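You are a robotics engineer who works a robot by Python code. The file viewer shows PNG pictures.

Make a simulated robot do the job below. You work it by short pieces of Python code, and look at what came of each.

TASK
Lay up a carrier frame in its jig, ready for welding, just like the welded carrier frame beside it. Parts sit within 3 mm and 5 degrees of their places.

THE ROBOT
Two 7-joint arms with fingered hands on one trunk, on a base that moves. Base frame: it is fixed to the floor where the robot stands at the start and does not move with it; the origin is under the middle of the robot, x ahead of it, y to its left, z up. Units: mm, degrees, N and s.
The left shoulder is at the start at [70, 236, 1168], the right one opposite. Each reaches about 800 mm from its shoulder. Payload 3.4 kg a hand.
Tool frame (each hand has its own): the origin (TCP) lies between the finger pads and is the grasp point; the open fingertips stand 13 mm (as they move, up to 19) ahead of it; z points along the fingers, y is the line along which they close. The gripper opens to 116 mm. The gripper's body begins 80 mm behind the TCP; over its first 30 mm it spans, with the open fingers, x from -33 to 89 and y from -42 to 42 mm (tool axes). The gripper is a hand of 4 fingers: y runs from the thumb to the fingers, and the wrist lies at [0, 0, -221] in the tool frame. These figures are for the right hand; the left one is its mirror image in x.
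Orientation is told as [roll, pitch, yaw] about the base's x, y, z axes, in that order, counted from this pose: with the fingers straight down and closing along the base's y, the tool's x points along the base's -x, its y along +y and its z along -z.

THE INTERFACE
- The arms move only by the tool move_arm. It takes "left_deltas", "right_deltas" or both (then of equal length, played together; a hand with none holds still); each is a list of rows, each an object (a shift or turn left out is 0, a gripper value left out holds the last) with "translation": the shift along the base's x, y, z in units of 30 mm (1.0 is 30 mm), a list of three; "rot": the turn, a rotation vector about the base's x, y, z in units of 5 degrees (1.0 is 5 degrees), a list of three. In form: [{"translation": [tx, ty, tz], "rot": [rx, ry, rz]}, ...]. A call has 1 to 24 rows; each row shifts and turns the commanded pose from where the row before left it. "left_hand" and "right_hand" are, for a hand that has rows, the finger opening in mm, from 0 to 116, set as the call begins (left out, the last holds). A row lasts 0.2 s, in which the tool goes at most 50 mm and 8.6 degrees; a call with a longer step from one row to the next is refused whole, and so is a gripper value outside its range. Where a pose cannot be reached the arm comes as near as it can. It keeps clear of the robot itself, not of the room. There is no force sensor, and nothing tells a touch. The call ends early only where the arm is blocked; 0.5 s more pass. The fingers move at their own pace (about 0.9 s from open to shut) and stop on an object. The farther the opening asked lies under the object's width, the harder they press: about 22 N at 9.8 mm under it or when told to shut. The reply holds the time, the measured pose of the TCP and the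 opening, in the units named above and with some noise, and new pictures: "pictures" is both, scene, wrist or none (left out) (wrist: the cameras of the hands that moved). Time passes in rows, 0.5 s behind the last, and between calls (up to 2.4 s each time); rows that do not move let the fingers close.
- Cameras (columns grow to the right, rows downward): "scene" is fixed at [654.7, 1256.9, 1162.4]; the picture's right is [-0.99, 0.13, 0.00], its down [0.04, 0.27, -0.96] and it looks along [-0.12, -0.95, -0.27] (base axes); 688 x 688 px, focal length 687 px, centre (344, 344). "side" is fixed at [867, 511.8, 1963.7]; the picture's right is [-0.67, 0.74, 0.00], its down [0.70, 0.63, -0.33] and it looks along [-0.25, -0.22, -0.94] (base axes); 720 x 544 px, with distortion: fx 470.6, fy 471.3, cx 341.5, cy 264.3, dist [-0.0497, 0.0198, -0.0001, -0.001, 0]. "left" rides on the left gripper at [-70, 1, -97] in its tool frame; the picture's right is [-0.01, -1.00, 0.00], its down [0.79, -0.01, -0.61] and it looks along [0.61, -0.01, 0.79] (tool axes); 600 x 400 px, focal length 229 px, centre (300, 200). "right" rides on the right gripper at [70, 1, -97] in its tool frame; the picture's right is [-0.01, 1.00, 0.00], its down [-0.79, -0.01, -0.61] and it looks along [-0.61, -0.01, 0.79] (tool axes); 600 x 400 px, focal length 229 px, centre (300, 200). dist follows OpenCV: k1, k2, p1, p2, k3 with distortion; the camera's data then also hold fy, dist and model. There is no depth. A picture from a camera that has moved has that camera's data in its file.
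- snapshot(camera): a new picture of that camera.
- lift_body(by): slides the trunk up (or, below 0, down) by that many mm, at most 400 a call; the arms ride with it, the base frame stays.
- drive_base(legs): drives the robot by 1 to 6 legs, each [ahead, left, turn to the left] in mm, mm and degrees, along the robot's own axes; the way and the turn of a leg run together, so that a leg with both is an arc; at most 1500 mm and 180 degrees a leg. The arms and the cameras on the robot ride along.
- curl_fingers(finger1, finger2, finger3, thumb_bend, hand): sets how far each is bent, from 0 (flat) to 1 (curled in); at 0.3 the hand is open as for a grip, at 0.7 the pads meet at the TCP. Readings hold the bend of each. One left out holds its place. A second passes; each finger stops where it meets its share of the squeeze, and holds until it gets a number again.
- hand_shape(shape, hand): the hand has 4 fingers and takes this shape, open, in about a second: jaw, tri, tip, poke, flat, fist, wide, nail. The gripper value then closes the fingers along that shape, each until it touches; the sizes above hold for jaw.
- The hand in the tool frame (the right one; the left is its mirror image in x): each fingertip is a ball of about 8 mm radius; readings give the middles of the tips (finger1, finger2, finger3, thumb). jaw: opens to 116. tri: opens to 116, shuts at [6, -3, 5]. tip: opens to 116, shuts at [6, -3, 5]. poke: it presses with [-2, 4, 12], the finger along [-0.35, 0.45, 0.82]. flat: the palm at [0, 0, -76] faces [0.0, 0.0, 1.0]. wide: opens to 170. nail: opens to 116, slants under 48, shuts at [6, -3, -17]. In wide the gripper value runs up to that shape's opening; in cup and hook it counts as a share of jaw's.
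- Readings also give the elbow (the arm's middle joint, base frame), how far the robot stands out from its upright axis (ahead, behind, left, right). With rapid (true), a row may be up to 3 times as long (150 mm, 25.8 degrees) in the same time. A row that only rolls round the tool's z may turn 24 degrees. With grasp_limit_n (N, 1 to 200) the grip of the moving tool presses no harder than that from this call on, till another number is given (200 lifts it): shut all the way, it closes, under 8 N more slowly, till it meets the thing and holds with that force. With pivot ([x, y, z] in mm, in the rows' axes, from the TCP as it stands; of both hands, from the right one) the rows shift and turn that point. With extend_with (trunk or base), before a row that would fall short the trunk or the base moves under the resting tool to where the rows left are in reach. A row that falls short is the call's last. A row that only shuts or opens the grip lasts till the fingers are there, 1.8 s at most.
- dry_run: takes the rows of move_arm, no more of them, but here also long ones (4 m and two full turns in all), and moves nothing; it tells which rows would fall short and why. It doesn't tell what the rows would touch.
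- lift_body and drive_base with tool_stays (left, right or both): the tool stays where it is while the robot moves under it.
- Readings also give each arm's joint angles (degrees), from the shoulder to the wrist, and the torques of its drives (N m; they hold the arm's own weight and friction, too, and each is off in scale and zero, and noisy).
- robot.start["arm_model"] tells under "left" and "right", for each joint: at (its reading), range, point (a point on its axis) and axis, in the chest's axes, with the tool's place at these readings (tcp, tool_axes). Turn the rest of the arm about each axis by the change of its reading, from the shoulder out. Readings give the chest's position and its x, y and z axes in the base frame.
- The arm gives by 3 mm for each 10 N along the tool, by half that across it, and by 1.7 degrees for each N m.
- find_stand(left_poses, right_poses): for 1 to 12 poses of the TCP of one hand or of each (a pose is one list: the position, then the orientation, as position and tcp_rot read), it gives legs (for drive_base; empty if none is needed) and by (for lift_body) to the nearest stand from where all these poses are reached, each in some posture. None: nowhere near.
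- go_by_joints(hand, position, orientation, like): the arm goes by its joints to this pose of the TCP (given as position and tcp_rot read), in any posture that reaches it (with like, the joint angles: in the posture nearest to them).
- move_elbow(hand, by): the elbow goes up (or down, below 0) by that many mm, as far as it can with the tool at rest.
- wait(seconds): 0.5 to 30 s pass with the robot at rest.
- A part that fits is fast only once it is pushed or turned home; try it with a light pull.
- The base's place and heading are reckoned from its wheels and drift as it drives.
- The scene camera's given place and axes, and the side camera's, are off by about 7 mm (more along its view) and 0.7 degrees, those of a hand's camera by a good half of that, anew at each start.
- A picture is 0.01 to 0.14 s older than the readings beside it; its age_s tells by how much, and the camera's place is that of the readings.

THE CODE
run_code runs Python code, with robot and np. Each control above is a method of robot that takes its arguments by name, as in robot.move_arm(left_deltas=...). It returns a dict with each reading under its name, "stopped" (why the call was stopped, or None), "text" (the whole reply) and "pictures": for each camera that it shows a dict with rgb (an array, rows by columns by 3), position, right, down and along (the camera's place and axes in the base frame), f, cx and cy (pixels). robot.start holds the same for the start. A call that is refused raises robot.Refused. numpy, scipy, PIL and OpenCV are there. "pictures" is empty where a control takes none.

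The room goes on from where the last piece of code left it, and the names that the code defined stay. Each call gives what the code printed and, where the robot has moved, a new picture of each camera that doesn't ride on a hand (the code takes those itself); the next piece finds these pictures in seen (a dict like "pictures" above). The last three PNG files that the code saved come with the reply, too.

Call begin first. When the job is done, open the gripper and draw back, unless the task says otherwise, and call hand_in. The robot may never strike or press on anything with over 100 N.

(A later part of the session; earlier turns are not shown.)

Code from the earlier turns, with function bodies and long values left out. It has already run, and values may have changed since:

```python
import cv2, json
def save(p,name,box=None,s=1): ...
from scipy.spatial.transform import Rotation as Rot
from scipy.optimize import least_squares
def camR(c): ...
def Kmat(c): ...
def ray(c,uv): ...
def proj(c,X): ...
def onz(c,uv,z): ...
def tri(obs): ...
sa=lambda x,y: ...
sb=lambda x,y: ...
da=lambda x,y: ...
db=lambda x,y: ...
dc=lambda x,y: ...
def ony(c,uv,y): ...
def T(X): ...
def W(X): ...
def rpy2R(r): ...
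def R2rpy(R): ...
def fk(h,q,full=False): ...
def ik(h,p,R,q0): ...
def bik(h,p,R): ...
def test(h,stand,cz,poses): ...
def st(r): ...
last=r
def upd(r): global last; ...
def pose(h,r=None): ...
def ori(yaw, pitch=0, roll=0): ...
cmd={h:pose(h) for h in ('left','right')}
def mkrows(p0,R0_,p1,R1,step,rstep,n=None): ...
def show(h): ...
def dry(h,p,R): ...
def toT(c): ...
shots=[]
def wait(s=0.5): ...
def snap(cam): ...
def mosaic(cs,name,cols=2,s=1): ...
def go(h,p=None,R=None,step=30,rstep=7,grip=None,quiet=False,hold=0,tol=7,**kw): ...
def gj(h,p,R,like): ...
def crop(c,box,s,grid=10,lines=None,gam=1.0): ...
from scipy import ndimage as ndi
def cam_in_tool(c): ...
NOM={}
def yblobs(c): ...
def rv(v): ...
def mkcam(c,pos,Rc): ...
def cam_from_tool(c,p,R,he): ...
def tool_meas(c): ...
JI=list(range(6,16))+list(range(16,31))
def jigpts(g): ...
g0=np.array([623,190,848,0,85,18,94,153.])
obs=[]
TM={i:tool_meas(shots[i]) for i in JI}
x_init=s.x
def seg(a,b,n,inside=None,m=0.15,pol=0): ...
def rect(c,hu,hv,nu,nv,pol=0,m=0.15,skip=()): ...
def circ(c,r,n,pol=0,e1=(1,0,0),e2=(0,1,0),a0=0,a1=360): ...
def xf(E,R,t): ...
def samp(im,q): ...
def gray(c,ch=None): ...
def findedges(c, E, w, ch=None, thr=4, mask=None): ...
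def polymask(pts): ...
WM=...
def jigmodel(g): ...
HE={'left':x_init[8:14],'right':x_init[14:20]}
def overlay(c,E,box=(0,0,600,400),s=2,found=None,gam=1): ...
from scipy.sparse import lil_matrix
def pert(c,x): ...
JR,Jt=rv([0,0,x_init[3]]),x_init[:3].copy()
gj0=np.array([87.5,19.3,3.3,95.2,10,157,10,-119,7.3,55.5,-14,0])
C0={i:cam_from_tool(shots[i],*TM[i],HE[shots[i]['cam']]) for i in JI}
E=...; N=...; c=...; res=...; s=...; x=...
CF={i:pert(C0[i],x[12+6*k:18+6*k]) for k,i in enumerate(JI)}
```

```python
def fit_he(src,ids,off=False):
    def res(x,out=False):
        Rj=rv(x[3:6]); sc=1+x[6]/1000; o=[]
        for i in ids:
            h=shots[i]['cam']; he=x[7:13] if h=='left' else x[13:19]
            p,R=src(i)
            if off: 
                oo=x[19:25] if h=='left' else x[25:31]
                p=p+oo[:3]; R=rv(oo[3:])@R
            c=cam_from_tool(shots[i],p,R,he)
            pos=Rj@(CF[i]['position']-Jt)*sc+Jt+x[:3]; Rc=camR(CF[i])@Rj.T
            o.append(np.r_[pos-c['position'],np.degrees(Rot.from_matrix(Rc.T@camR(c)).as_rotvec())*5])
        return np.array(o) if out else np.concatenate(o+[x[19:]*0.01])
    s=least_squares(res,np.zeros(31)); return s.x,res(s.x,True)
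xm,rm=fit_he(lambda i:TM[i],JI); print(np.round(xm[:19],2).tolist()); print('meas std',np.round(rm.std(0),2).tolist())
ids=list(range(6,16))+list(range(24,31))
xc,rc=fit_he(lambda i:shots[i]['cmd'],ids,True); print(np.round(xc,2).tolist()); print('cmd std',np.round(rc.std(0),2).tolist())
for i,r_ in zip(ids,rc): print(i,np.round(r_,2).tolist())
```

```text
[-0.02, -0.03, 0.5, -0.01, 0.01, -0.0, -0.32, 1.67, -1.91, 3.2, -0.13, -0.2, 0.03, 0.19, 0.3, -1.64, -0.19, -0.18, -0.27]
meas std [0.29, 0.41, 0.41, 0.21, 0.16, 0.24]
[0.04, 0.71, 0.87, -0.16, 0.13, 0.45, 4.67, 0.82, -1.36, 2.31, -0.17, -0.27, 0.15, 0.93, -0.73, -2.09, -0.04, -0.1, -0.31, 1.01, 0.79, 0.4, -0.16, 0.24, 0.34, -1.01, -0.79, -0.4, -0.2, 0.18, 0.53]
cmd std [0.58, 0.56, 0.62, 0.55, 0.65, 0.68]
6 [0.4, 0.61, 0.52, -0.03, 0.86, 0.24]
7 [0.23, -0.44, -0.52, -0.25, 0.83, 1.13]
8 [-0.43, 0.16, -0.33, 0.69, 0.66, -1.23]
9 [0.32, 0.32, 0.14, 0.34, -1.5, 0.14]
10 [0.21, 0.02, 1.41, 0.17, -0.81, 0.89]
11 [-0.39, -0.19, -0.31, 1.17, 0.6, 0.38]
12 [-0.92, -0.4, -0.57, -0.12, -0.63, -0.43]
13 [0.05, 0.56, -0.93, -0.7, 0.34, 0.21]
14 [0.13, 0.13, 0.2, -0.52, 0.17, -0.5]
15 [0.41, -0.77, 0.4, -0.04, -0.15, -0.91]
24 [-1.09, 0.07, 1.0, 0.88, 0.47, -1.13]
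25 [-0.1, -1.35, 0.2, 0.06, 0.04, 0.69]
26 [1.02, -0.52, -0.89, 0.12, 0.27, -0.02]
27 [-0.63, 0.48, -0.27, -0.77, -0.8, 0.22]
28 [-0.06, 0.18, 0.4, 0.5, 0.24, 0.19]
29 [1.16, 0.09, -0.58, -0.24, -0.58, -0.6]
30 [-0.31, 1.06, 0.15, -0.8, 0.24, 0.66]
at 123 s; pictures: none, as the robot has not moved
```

```python
HE={'left':xm[7:13].copy(),'right':xm[13:19].copy()}
Jt=Jt+xm[:3]; JR=rv([0,0,x_init[3]+xm[5]]); JYAW=x_init[3]+xm[5]
print(Jt,JYAW)
def CAM(c):
    if isinstance(c,(int,np.integer)): c=shots[c]
    if c['cam'] in HE:
        gray(c);gray(c,0); return cam_from_tool(c,*tool_meas(c),HE[c['cam']])
    return c
def fit(model,x0,cams,sig=None,ws=(4,2.5,1.5,1.2),camsig=(0.4,0.05),masks=None,thr=4,ch=None,verbose=True,fs=0.3):
    # model(x,cam)->E ; sig: prior sigma of each parameter (0 = fixed)
    x0=np.array(x0,float); sig=np.full(len(x0),20.) if sig is None else np.array(sig,float)
    fr=np.nonzero(sig>0)[0]; nf=len(fr); y=np.r_[x0[fr],np.zeros(6*len(cams))]
    cs=np.array([camsig[0]]*3+[camsig[1]]*3)
    def X(y): x=x0.copy(); x[fr]=y[:nf]; return x
    for c in cams: gray(c,ch)
    for w in ws:
        F=[]
        for k,c in enumerate(cams):
            cc=pert(c,y[nf+6*k:nf+6+6*k]); m=masks[k] if masks is not None else (WM.get(c['cam']) if c['all'].get(c['cam']+'_shape')=='wide' else None)
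            F.append(findedges(cc,model(X(y),c),w,ch,thr,m))
        def res(y):
            o=[];x=X(y)
            for k,c in enumerate(cams):
                ok,f,n,b=F[k]; e=((proj(pert(c,y[nf+6*k:nf+6+6*k]),model(x,c)[ok,:3])-f[ok])*n[ok]).sum(1) if ok.any() else np.zeros(0)
                f_=max(fs,w/5); o.append(np.sign(e)*np.sqrt(np.log1p((e/f_)**2))*f_/0.5)
            return np.concatenate(o+[(y[:nf]-x0[fr])/sig[fr],(y[nf:].reshape(-1,6)/cs).ravel()])
        s=least_squares(res,y,max_nfev=25,x_scale='jac'); y=s.x
    n=sum(f[0].sum() for f in F)
    cov=np.linalg.pinv(s.jac.T@s.jac); sd=np.zeros(len(x0)); sd[fr]=np.sqrt(np.diag(cov))[:nf]
    if verbose: print('n',[int(f[0].sum()) for f in F],'med %.2f'%(np.median(np.abs(s.fun[:n]))*.5),'x',np.round(X(y),2).tolist(),'sd',np.round(sd,2).tolist())
    global FOUND; FOUND=[f[1][f[0]] for f in F]
    return X(y),[pert(c,y[nf+6*k:nf+6+6*k]) for k,c in enumerate(cams)]
def place(E,x): return xf(E,rv([0,0,x[3]])@rv([x[4],x[5],0]),np.array(x[:3]))
def railE(g=(125,10.6,60,7.1,3.1,10.1,3.1),outline=True):
    hv,hr,sv,su_,sw,cl,cw=g;o=[rect([0,0,0],cw,cl,2,5,-1,0.25)]
    for s in(-1,1):
        o+=[circ([0,s*hv,0],hr,20,0),rect([0,s*sv,0],su_,sw,4,2,-1,0.25)]
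    return np.vstack(o)
cams=[CAM(i) for i in (3,4,5)]
for uv in [(150,63),(506,66),(133,151),(418,156)]: print(onz(cams[1],uv,846))
print(tri([(cams[1],(506.5,66)),(cams[2],(358.5,73))]),tri([(cams[1],(418,156)),(cams[2],(293,173)),(cams[0],(328.5,82))]))
```

```text
[623.2 189.1 844.8] -0.6107276238147099
[ 506.8 -304.8  846. ]
[510.7 -59.  846. ]
[ 571.6 -345.6  846. ]
[578.6 -99.5 846. ]
(array([510.7, -56.8, 843.5]), [0.6, 0.7]) (array([580.8, -97.7, 841.6]), [0.7, 1.0, 0.9])
at 123 s; pictures: none, as the robot has not moved
```

```python
def m2(x,c):
    E=railE(x[8:15]); return np.vstack([place(E,[*x[0:4],0,0]),place(E,[*x[4:8],0,0])])
x,cc=fit(m2,[508.7,-181.8,843,-0.9,577,-222.7,843,-1.6,125,10.6,60,7.1,3.1,10.1,3.1],cams,sig=[5]*8+[1]*7,ws=(4,3,2,1.5,1.2))
RAIL=x
save(overlay(cc[1],m2(x,0),(90,20,570,190),3),'a.png');save(overlay(cc[2],m2(x,0),(0,20,430,200),3),'b.png')
```

```text
n [148, 155, 101] med 0.12 x [509.66, -181.66, 842.9, -0.87, 577.44, -223.23, 842.73, -1.58, 125.33, 9.27, 60.16, 6.38, 2.73, 10.32, 2.84] sd [0.25, 0.32, 0.61, 0.04, 0.34, 0.42, 0.62, 0.05, 0.4, 0.04, 0.2, 0.07, 0.06, 0.11, 0.06]
at 123 s; pictures: a.png, b.png
```

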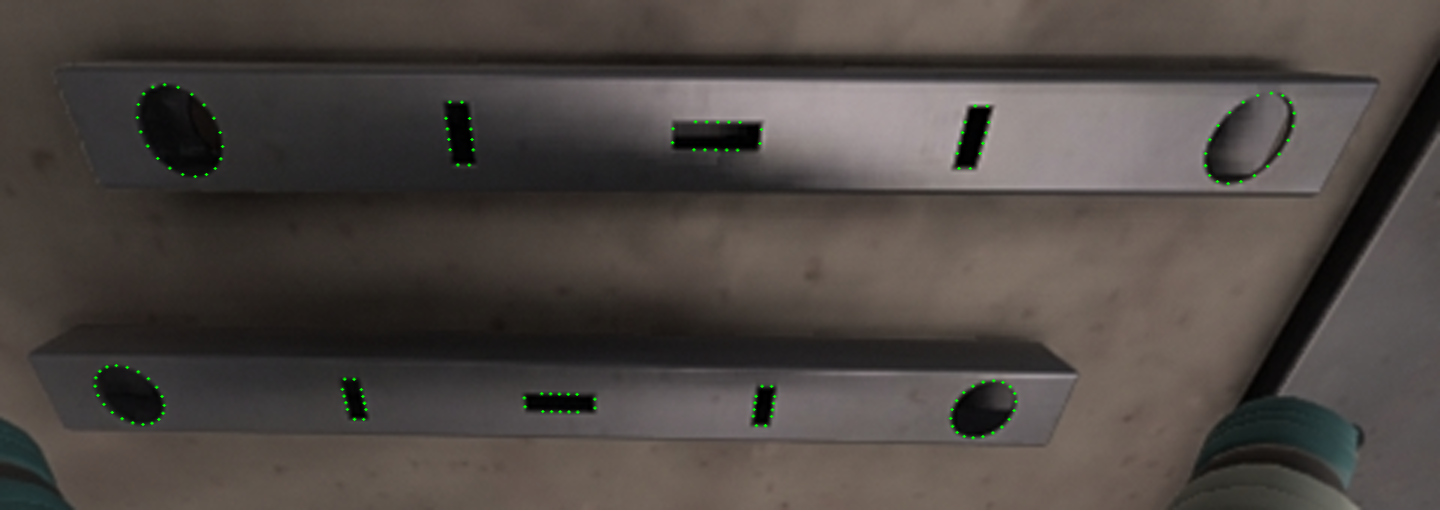

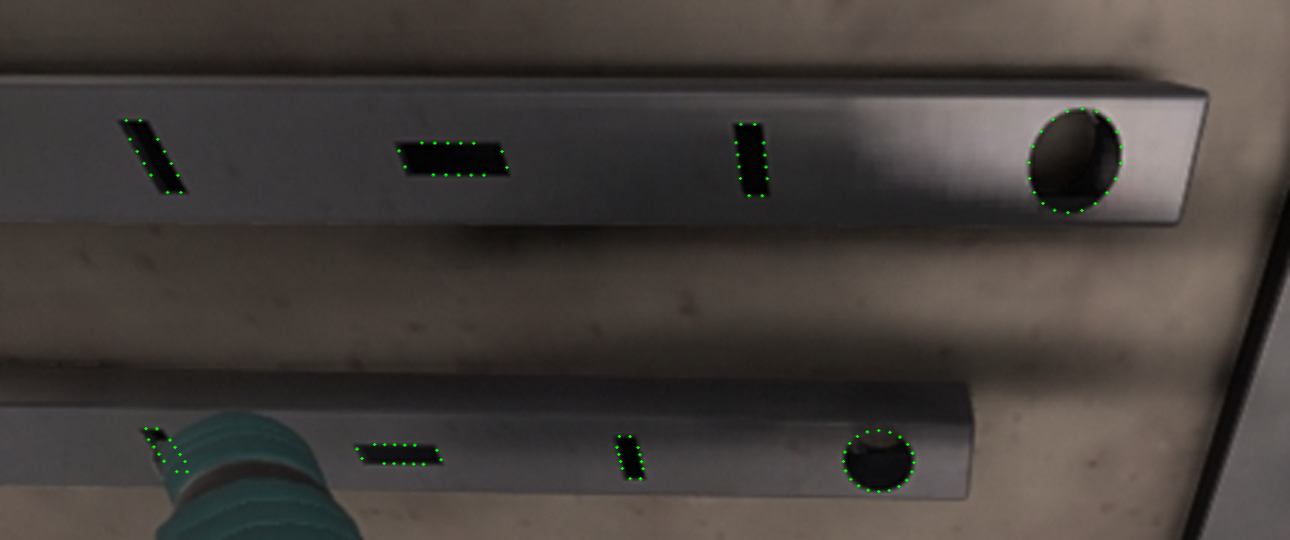

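```python
save(crop(shots[36],(125,55,435,245),5,gam=0.7),'a.png')
save(crop(shots[35],(155,45,415,280),5,gam=0.7),'b.png')
save(crop(shots[33],(20,0,450,245),3.5,gam=0.7),'c.png')
```

```text
at 123 s; pictures: a.png, b.png, c.png
```

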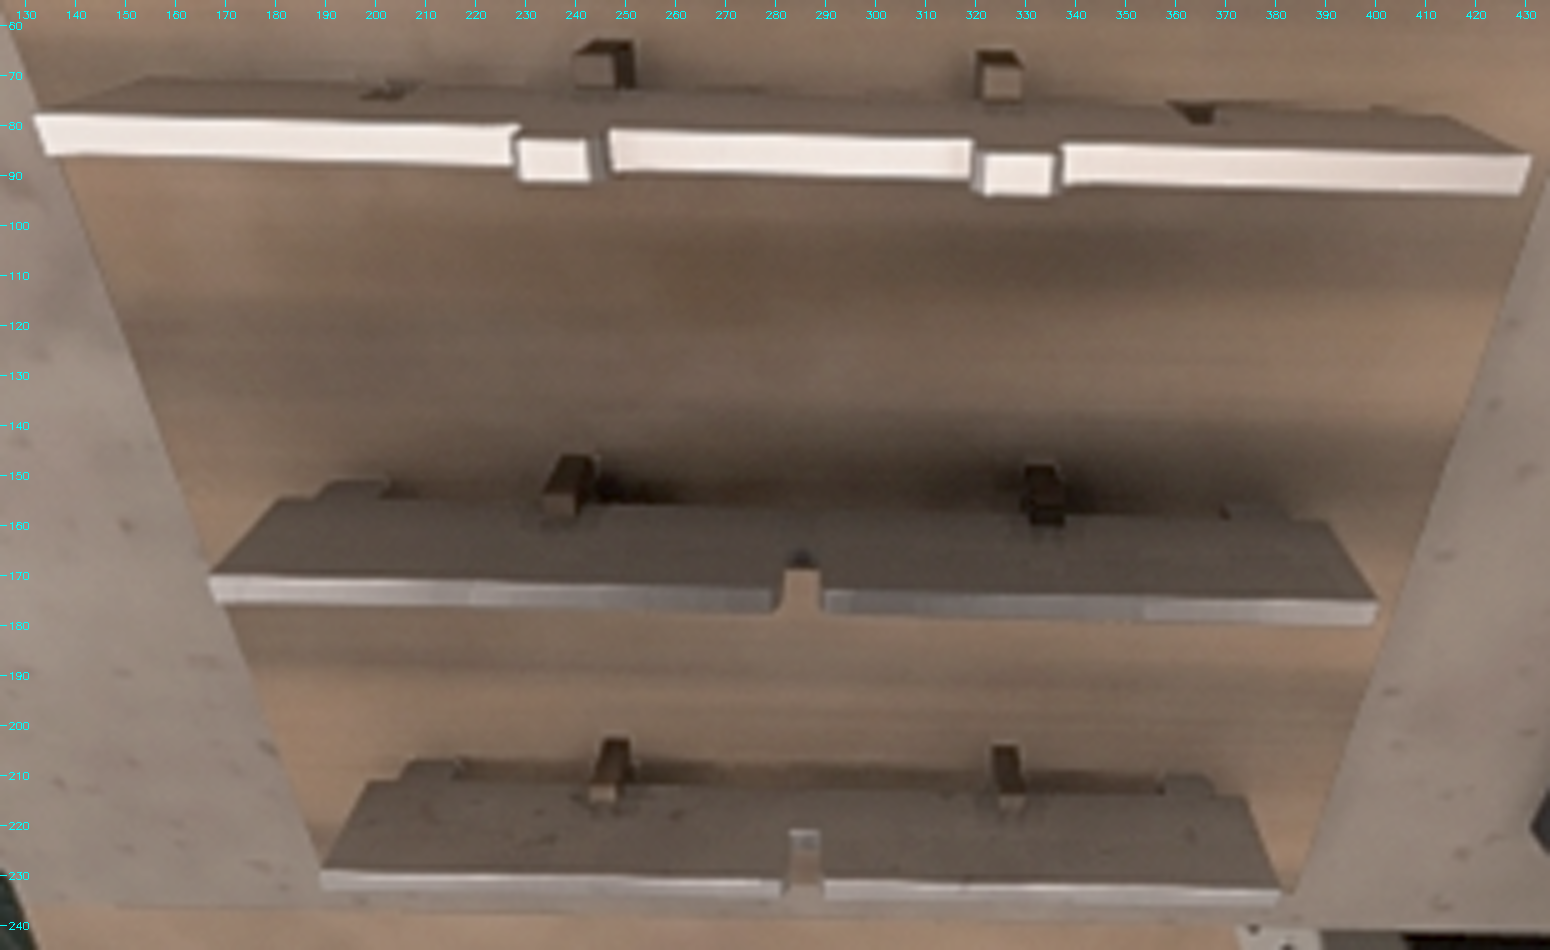

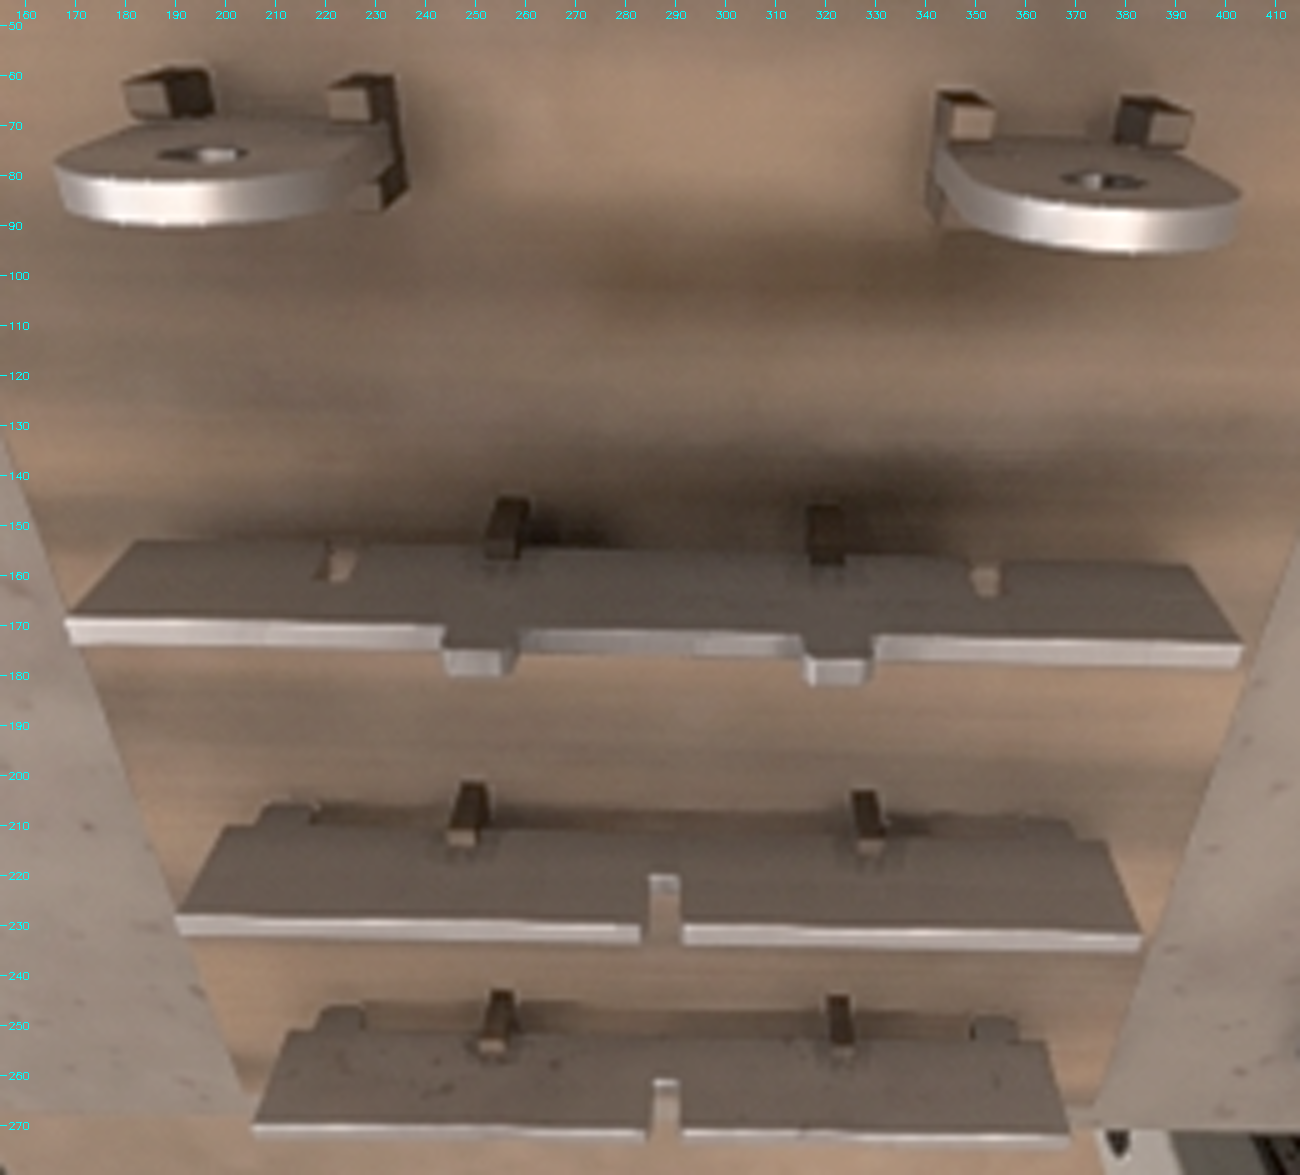

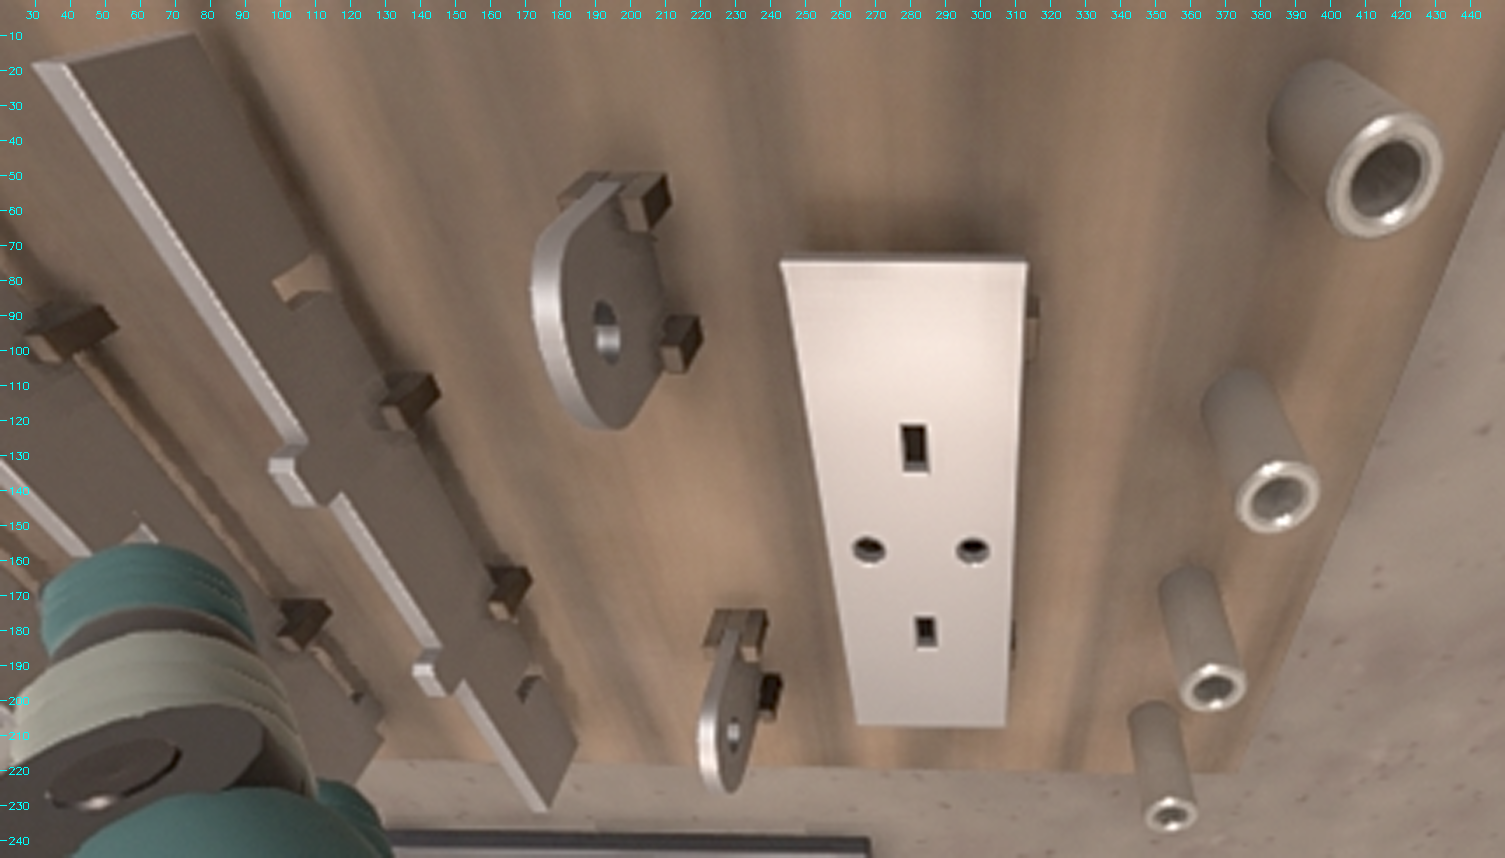

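```python
def go(h,p=None,R=None,step=30,rstep=7,grip=None,quiet=False,hold=0,tol=7,**kw):
    p0,R0_=cmd[h]
    p=p0 if p is None else np.array(p,float); R=R0_ if R is None else R
    rows=mkrows(p0,R0_,p,R,step,rstep)+[{'translation':[0,0,0]}]*hold
    while rows:
        a={h+'_deltas':rows[:24]}; rows=rows[24:]
        if grip is not None: a[h+'_hand']=float(grip)
        r=upd(robot.move_arm(**a,**kw))
        extra=[l for l in r['text'].split('\n') if not l.startswith(('left_','right_','time_s','trunk travel','robot x','stands out','chest ')) and 'joints allow' not in l]
        if extra: print(extra)
        pp,RR=pose(h)
        if r['stopped'] or any('short' in l for l in extra) or (rows==[] and (np.linalg.norm(pp-p)>tol or np.degrees(Rot.from_matrix(RR@R.T).magnitude())>3.5)):
            print('STOPPED/OFF',r['stopped']); cmd[h]=(p,R); show(h); cmd[h]=pose(h); raise RuntimeError('stopped')
    cmd[h]=(p,R)
    if not quiet: show(h)
    return r
cmd['right']=(cmd['right'][0]+[-2.1,-2.3,-1.2],cmd['right'][1])
go('left',[700,640,990],ori(90))
ims=[]
for shp in ('jaw','tri','tip'):
    upd(robot.hand_shape(shape=shp,hand='left'))
    for g in (60,40,25,18,5):
        go('left',grip=g,quiet=True); print(shp,g,last['left_grip_width'],last['left_fingertips'])
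        if g in(18,):
            s_=snap('scene'); ims.append(s_['rgb'][0:400,60:460]); ims.append(snap('left')['rgb'][:,100:500])
mosaic(ims,'a.png',cols=2,s=1.2)
```

```text
left p [699.4 642.7 990.6] rpy [ 0.5 -0.1 90. ] err [-0.6  2.7  0.6] [0.1 0.5 0. ] grip 169.5 q [83, 81, -75, 95, -90, 98, 14] stop None
jaw 60 58.8 [[-19.5, 38.0, 5.4], [18.2, 37.0, 5.1], [18.4, -36.7, 5.2], [-18.8, -38.6, 5.3]]
jaw 40 35.1 [[-19.0, 21.3, 3.0], [19.9, 20.7, 3.5], [19.2, -20.9, 2.2], [-19.8, -22.9, 2.6]]
jaw 25 24.0 [[-19.3, 19.5, 4.0], [18.9, 20.0, 4.1], [19.5, -19.7, 4.9], [-19.1, -21.0, 4.9]]
jaw 18 17.3 [[-19.3, 16.7, 4.4], [19.4, 17.0, 5.1], [19.4, -17.1, 4.4], [-18.7, -17.0, 4.2]]
jaw 5 5.9 [[-19.5, 5.9, 3.0], [19.2, 6.7, 2.7], [19.0, -7.6, 2.8], [-18.8, -8.5, 2.7]]
tri 60 58.9 [[-19.3, 36.6, 4.0], [19.4, 37.6, 5.3], [18.9, -37.9, 5.3], [-19.0, -38.6, 5.2]]
tri 40 38.5 [[-19.2, 27.7, 3.8], [19.8, 26.7, 4.0], [18.9, -28.1, 4.4], [-18.5, -28.2, 5.4]]
tri 25 25.2 [[-19.1, 19.4, 4.9], [19.3, 20.1, 4.4], [18.2, -19.8, 3.9], [-19.0, -20.3, 5.1]]
tri 18 15.9 [[-18.7, 11.4, 2.7], [18.6, 11.5, 3.2], [19.0, -11.8, 3.6], [-19.2, -15.0, 3.5]]
tri 5 4.8 [[-18.7, 9.9, 4.5], [18.5, 10.3, 4.9], [19.1, -10.6, 5.0], [-18.5, -10.5, 5.8]]
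tip 60 59.5 [[-19.2, 37.4, 4.8], [19.3, 37.7, 5.1], [19.0, -37.7, 4.9], [-19.3, -37.6, 5.0]]
tip 40 40.3 [[-18.9, 27.4, 3.9], [19.0, 27.3, 5.7], [19.3, -28.4, 3.6], [-19.3, -27.8, 4.3]]
tip 25 23.0 [[-19.1, 20.0, 5.0], [19.1, 20.3, 4.7], [18.8, -19.9, 4.5], [-19.2, -21.7, 4.8]]
tip 18 18.3 [[-19.1, 14.2, 4.8], [18.3, 16.0, 3.7], [19.2, -15.9, 3.2], [-18.9, -16.0, 4.2]]
tip 5 4.9 [[-18.7, 5.9, 3.3], [18.1, 6.9, 3.6], [18.5, -7.0, 2.2], [-19.2, -8.4, 3.5]]
at 149 s; pictures: scene, side, a.png
```

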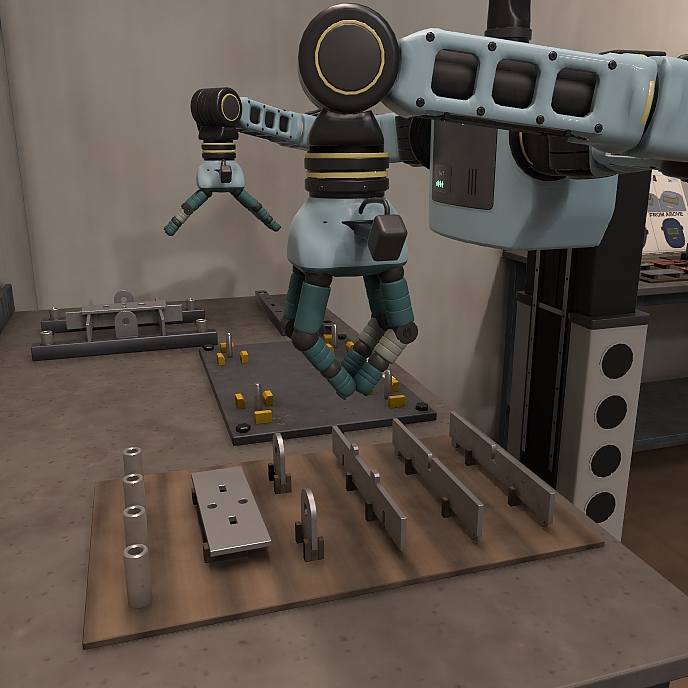

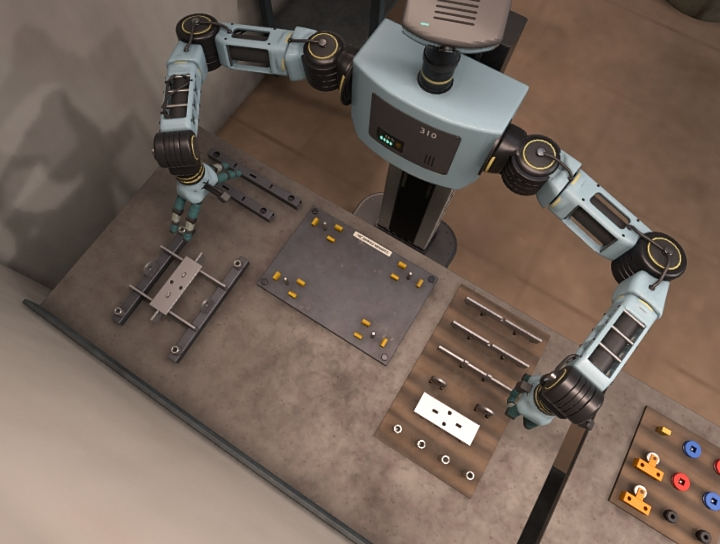

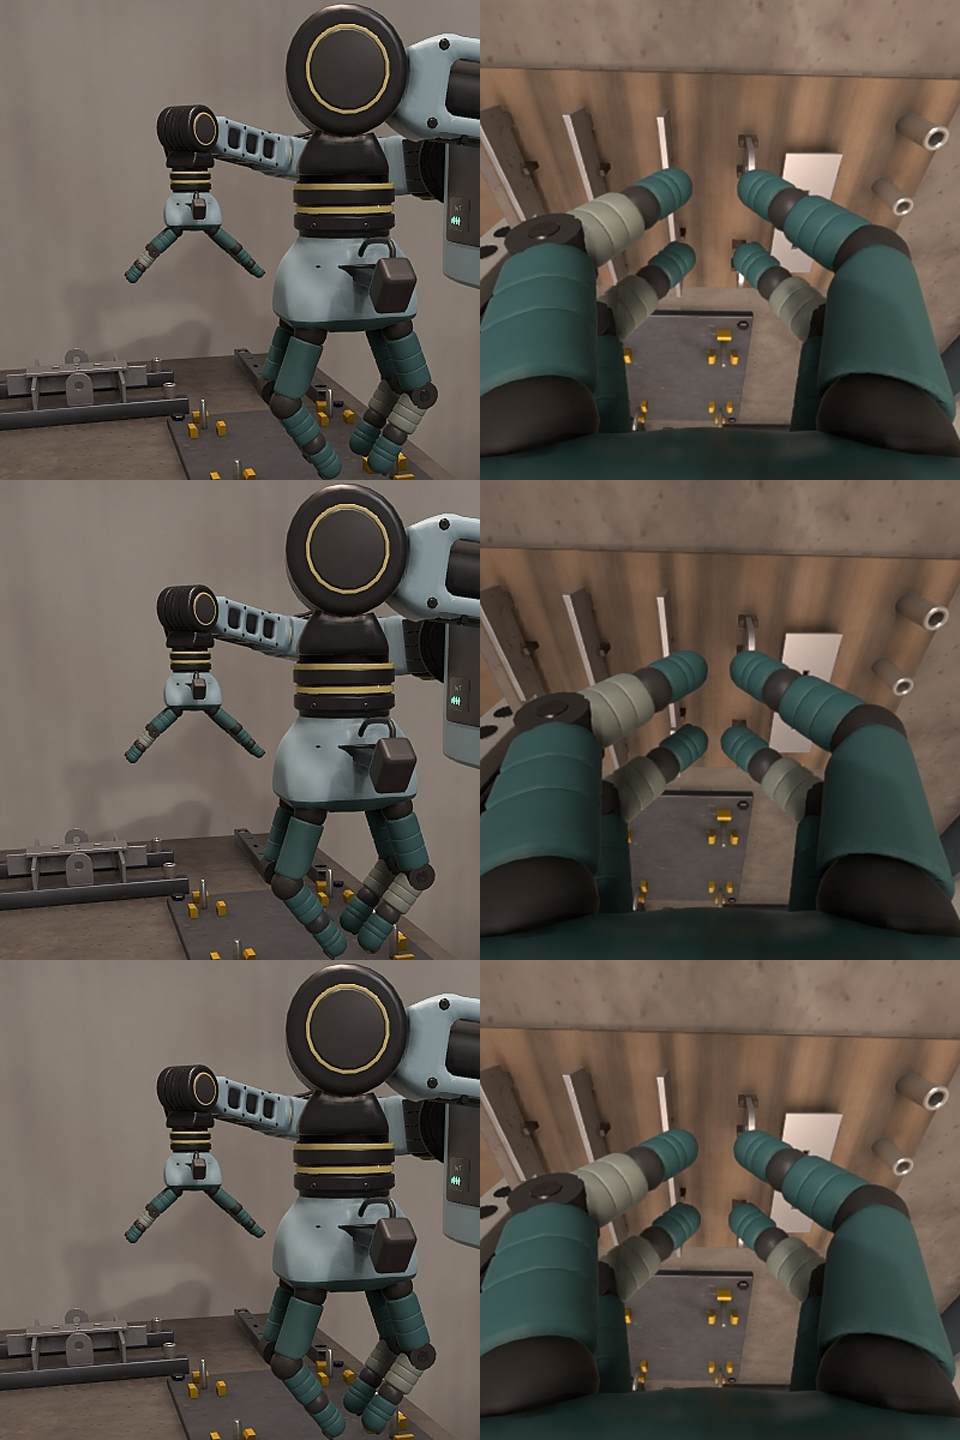

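```python
def lift(by):
    upd(robot.lift_body(by=by))
    for h in cmd: cmd[h]=(cmd[h][0]+[0,0,by],cmd[h][1]); show(h)
upd(robot.hand_shape(shape='wide',hand='left'))
lift(60)
upd(robot.hand_shape(shape='jaw',hand='right'))
RA=RAIL[4:8].copy(); RB=RAIL[0:4].copy()
go('right',[RA[0],RA[1],900],ori(-90+RA[3]),grip=50); wait(1)
c=snap('right'); cr=CAM(c)
x,cc=fit(m2,RAIL,[cr],sig=[2,2,.3,1,2,2,.3,1]+[0]*7,ws=(3,2,1.5))
save(overlay(cc[0],m2(x,0)),'a.png'); print(last['right_fingertips'])
```

```text
left p [ 700.3  640.7 1049.3] rpy [ 0.3 -0.2 89.9] err [ 0.3  0.7 -0.7] [ 0.2  0.3 -0.1] grip 170.1 q [89, 81, -81, 95, -90, 98, 14] stop None
right p [ 680.6 -152.  1057.1] rpy [ -0.1  -0.2 -90.3] err [ 2.7  0.3 -1.7] [-0.2  0.1 -0.3] grip 170.1 q [83, 75, -74, 113, 92, -100, 38] stop None
right p [ 578.7 -223.3  898. ] rpy [ -0.2  -0.1 -91.3] err [ 1.3 -0.1 -2. ] [-0.1  0.2  0.3] grip 49.1 q [63, 98, -87, 124, 79, -68, 29] stop None
n [74] med 0.12 x [509.76, -181.64, 842.89, 0.37, 577.56, -223.03, 842.88, -1.64, 125.33, 9.27, 60.16, 6.38, 2.73, 10.32, 2.84] sd [0.46, 0.44, 0.29, 0.23, 0.42, 0.42, 0.25, 0.11, 0.0, 0.0, 0.0, 0.0, 0.0, 0.0, 0.0]
[[19.0, 32.4, 5.7], [-18.1, 32.2, 4.4], [-18.5, -32.8, 4.5], [19.1, -33.3, 4.7]]
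at 156 s; pictures: scene, side, a.png
```

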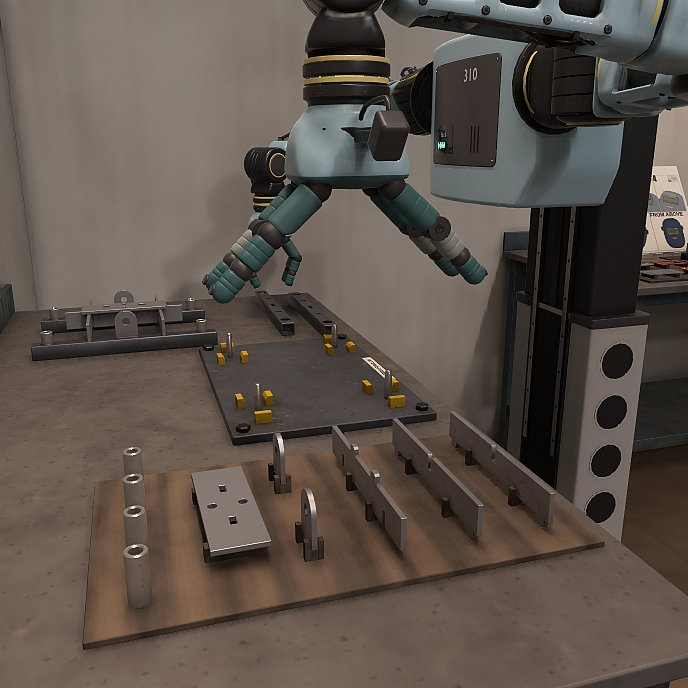

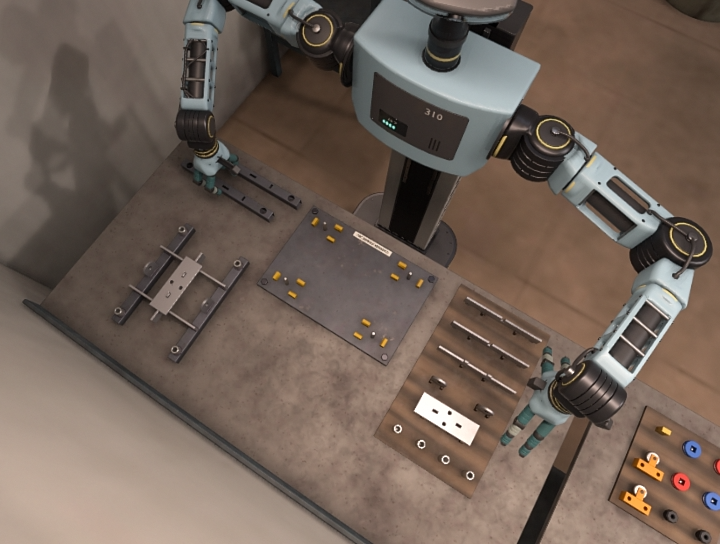

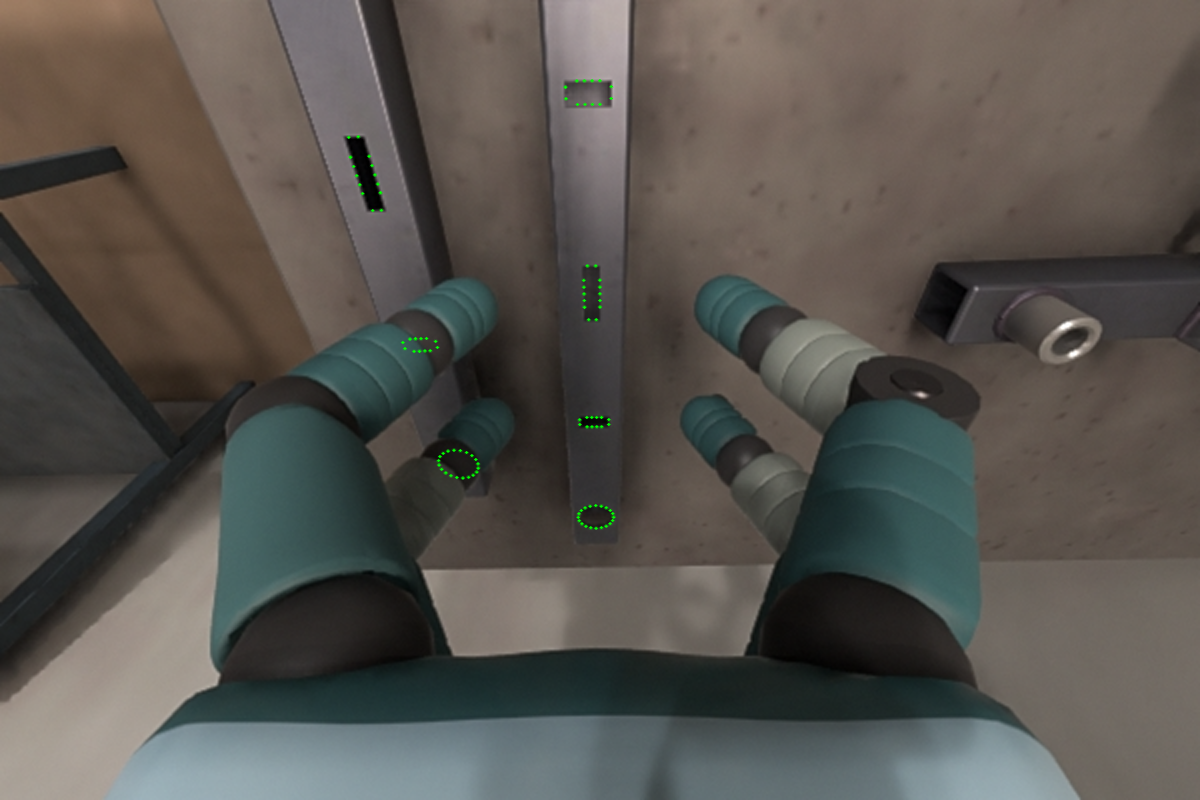

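```python
def meas(h):
    c=snap(h); p,R=tool_meas(c); return p,R,c
def rel(h,d=(0,0,0),r=(0,0,0),about=None,**kw):
    p,R=cmd[h]; Q=rv(r)
    if about is not None: p=np.array(about)+Q@(p-np.array(about))
    return go(h,p+np.array(d,float),Q@R,**kw)
def rerr(Ra,Rb): return np.degrees(Rot.from_matrix(Ra@Rb.T).as_rotvec())
def settle(h,p,R,n=1,**kw):
    for i in range(n):
        pm,Rm,c=meas(h); d=np.array(p)-pm; r=rerr(R,Rm)
        rel(h,d,r,quiet=True,**kw)
    pm,Rm,c=meas(h); print('settled',h,np.round(pm-p,2),np.round(rerr(Rm,R),2).tolist()); return c
go('right',[RA[0],RA[1],855],step=15)
settle('right',[RA[0],RA[1],855],ori(-90+RA[3]))
rel('right',[0,0,-18.5],step=6)
go('right',grip=26,hold=2,quiet=True); print(last['right_grip_width'],last['right_fingertips'])
go('right',grip=0,hold=3); print(last['right_grip_width'],last['right_fingertips'])
c=snap('right'); x,cc=fit(lambda x,c:place(railE(RAIL[8:]),x),[*RA,0,0],[CAM(c)],sig=[2,2,1,1,.3,1],ws=(3,2,1.5))
save(overlay(cc[0],place(railE(RAIL[8:]),x)),'a.png')
```

```text
right p [ 579.9 -221.8  853.9] rpy [ -0.2  -0.2 -91.4] err [ 2.5  1.4 -1.1] [-0.2  0.2  0.2] grip 49.1 q [59, 94, -90, 120, 75, -62, 31] stop None
settled right [-0.5 -0.7  1.4] [-0.05, -0.23, -0.21]
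right p [ 576.9 -224.5  837.6] rpy [  0.1   0.  -91.7] err [ 2.5 -0.2 -0.4] [-0.2  0.1  0.1] grip 49.1 q [57, 93, -92, 118, 73, -59, 32] stop None
26.5 [[19.5, 21.0, 5.5], [-18.5, 21.9, 4.4], [-19.0, -20.8, 5.1], [19.0, -21.2, 4.9]]
right p [ 578.6 -223.3  835.9] rpy [  0.2   0.  -91.7] err [ 4.1  1.  -2.1] [-0.2  0.   0.1] grip 21.6 q [57, 93, -92, 118, 73, -59, 32] stop None
21.6 [[19.1, 18.3, 3.8], [-18.6, 17.4, 4.9], [-19.7, -17.3, 4.3], [19.0, -17.1, 4.3]]
n [45] med 0.20 x [578.95, -222.91, 842.98, -1.57, 0.05, 0.23] sd [0.41, 0.41, 0.45, 0.1, 0.2, 0.95]
at 162 s; pictures: scene, side, a.png
```

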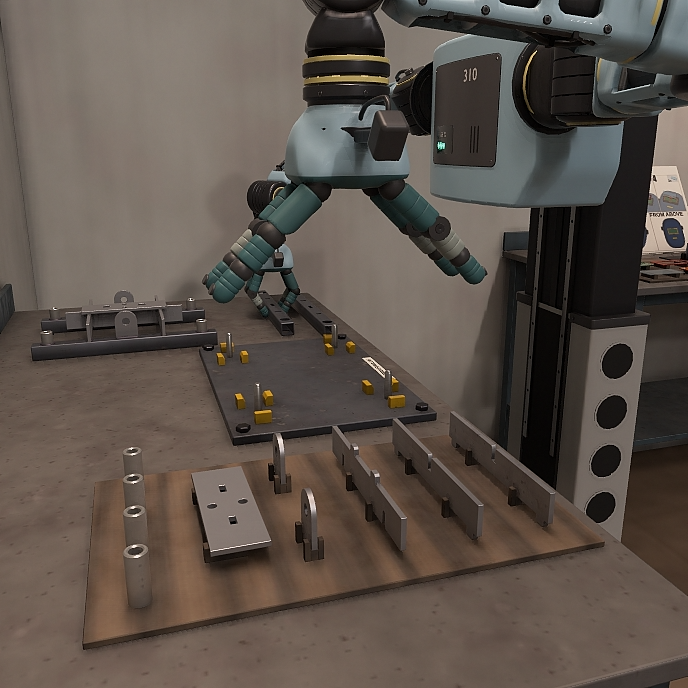

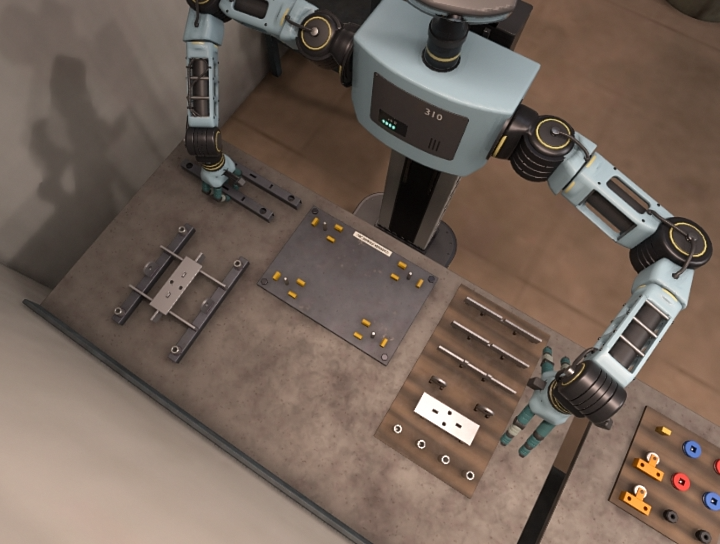

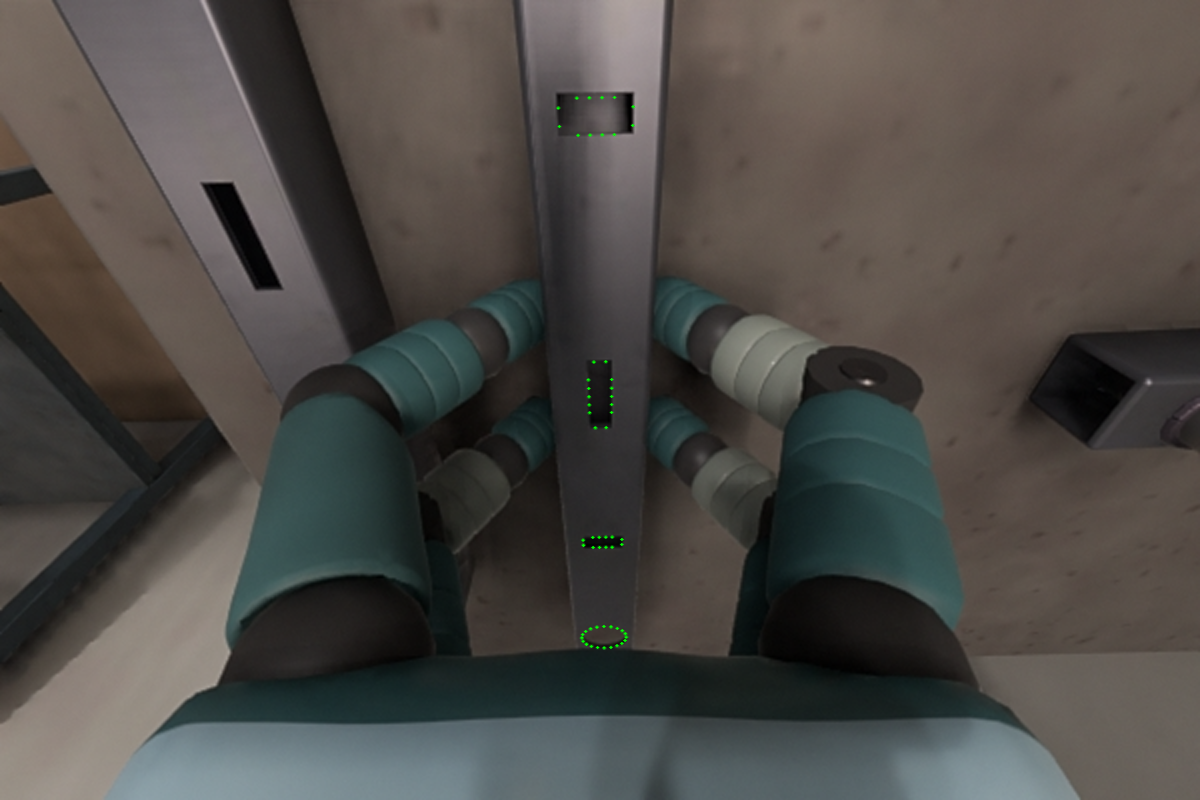

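```python
def J(u,v,z=0): return Jt*[1,1,0]+JR@np.array([u,v,0.])+[0,0,z]
RG=np.array([125,9.4,60,6.45,2.9,10.45,2.9])
rel('right',[0,0,12],step=4); rel('right',[0,0,70],step=15)
go('right',[660,-20,925],ori(-90+JYAW),step=25)
go('right',J(87.5,0,915),ori(-90+JYAW),step=25); wait(1)
p,R,c=meas('right')
x0=[*(p+[0.3,0.3,7]),JYAW,0,0]
x,cc=fit(lambda x,c:place(railE(RG),x),x0,[CAM(c)],sig=[2,2,1,1,1,1],ws=(4,3,2,1.5)); print(p,J(87.5,0),JYAW)
save(overlay(cc[0],place(railE(RG),x)),'a.png')
print(dry('left',[690,420,930],ori(80,-5)))
```

```text
right p [ 578.1 -224.   848.5] rpy [  0.2   0.  -91.7] err [ 3.7  0.3 -1.5] [-0.2  0.   0.1] grip 21.6 q [58, 94, -90, 120, 74, -60, 31] stop None
right p [ 576.3 -225.1  920.8] rpy [  0.1   0.  -91.7] err [ 1.9 -0.8  0.8] [-0.2  0.1  0.1] grip 21.6 q [62, 101, -83, 126, 82, -70, 28] stop None
right p [662.6 -17.9 924.4] rpy [ -0.   -0.2 -90.5] err [ 2.6  2.1 -0.6] [-0.2  0.   0.1] grip 21.6 q [72, 58, -86, 119, 76, -85, 62] stop None
right p [714.8 188.4 914.9] rpy [  0.   -0.1 -90.4] err [ 4.   0.2 -0.1] [-0.1  0.   0.2] grip 21.6 q [73, 14, -86, 86, 73, -89, 72] stop None
n [50] med 0.12 x [716.06, 190.41, 922.0, -0.08, -0.04, -0.1] sd [0.41, 0.41, 0.43, 0.1, 0.16, 0.89]
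[715.2 189.  914.7] [710.7 188.2   0. ] -0.6107276238147099
every row is in reach
left fingertips at the last pose, as now bent (base frame): [[515.0, 550.0, 946.0], [515.0, 512.0, 942.0], [703.0, 511.0, 942.0], [703.0, 549.0, 945.0]]
at 171 s; pictures: scene, side, a.png
```

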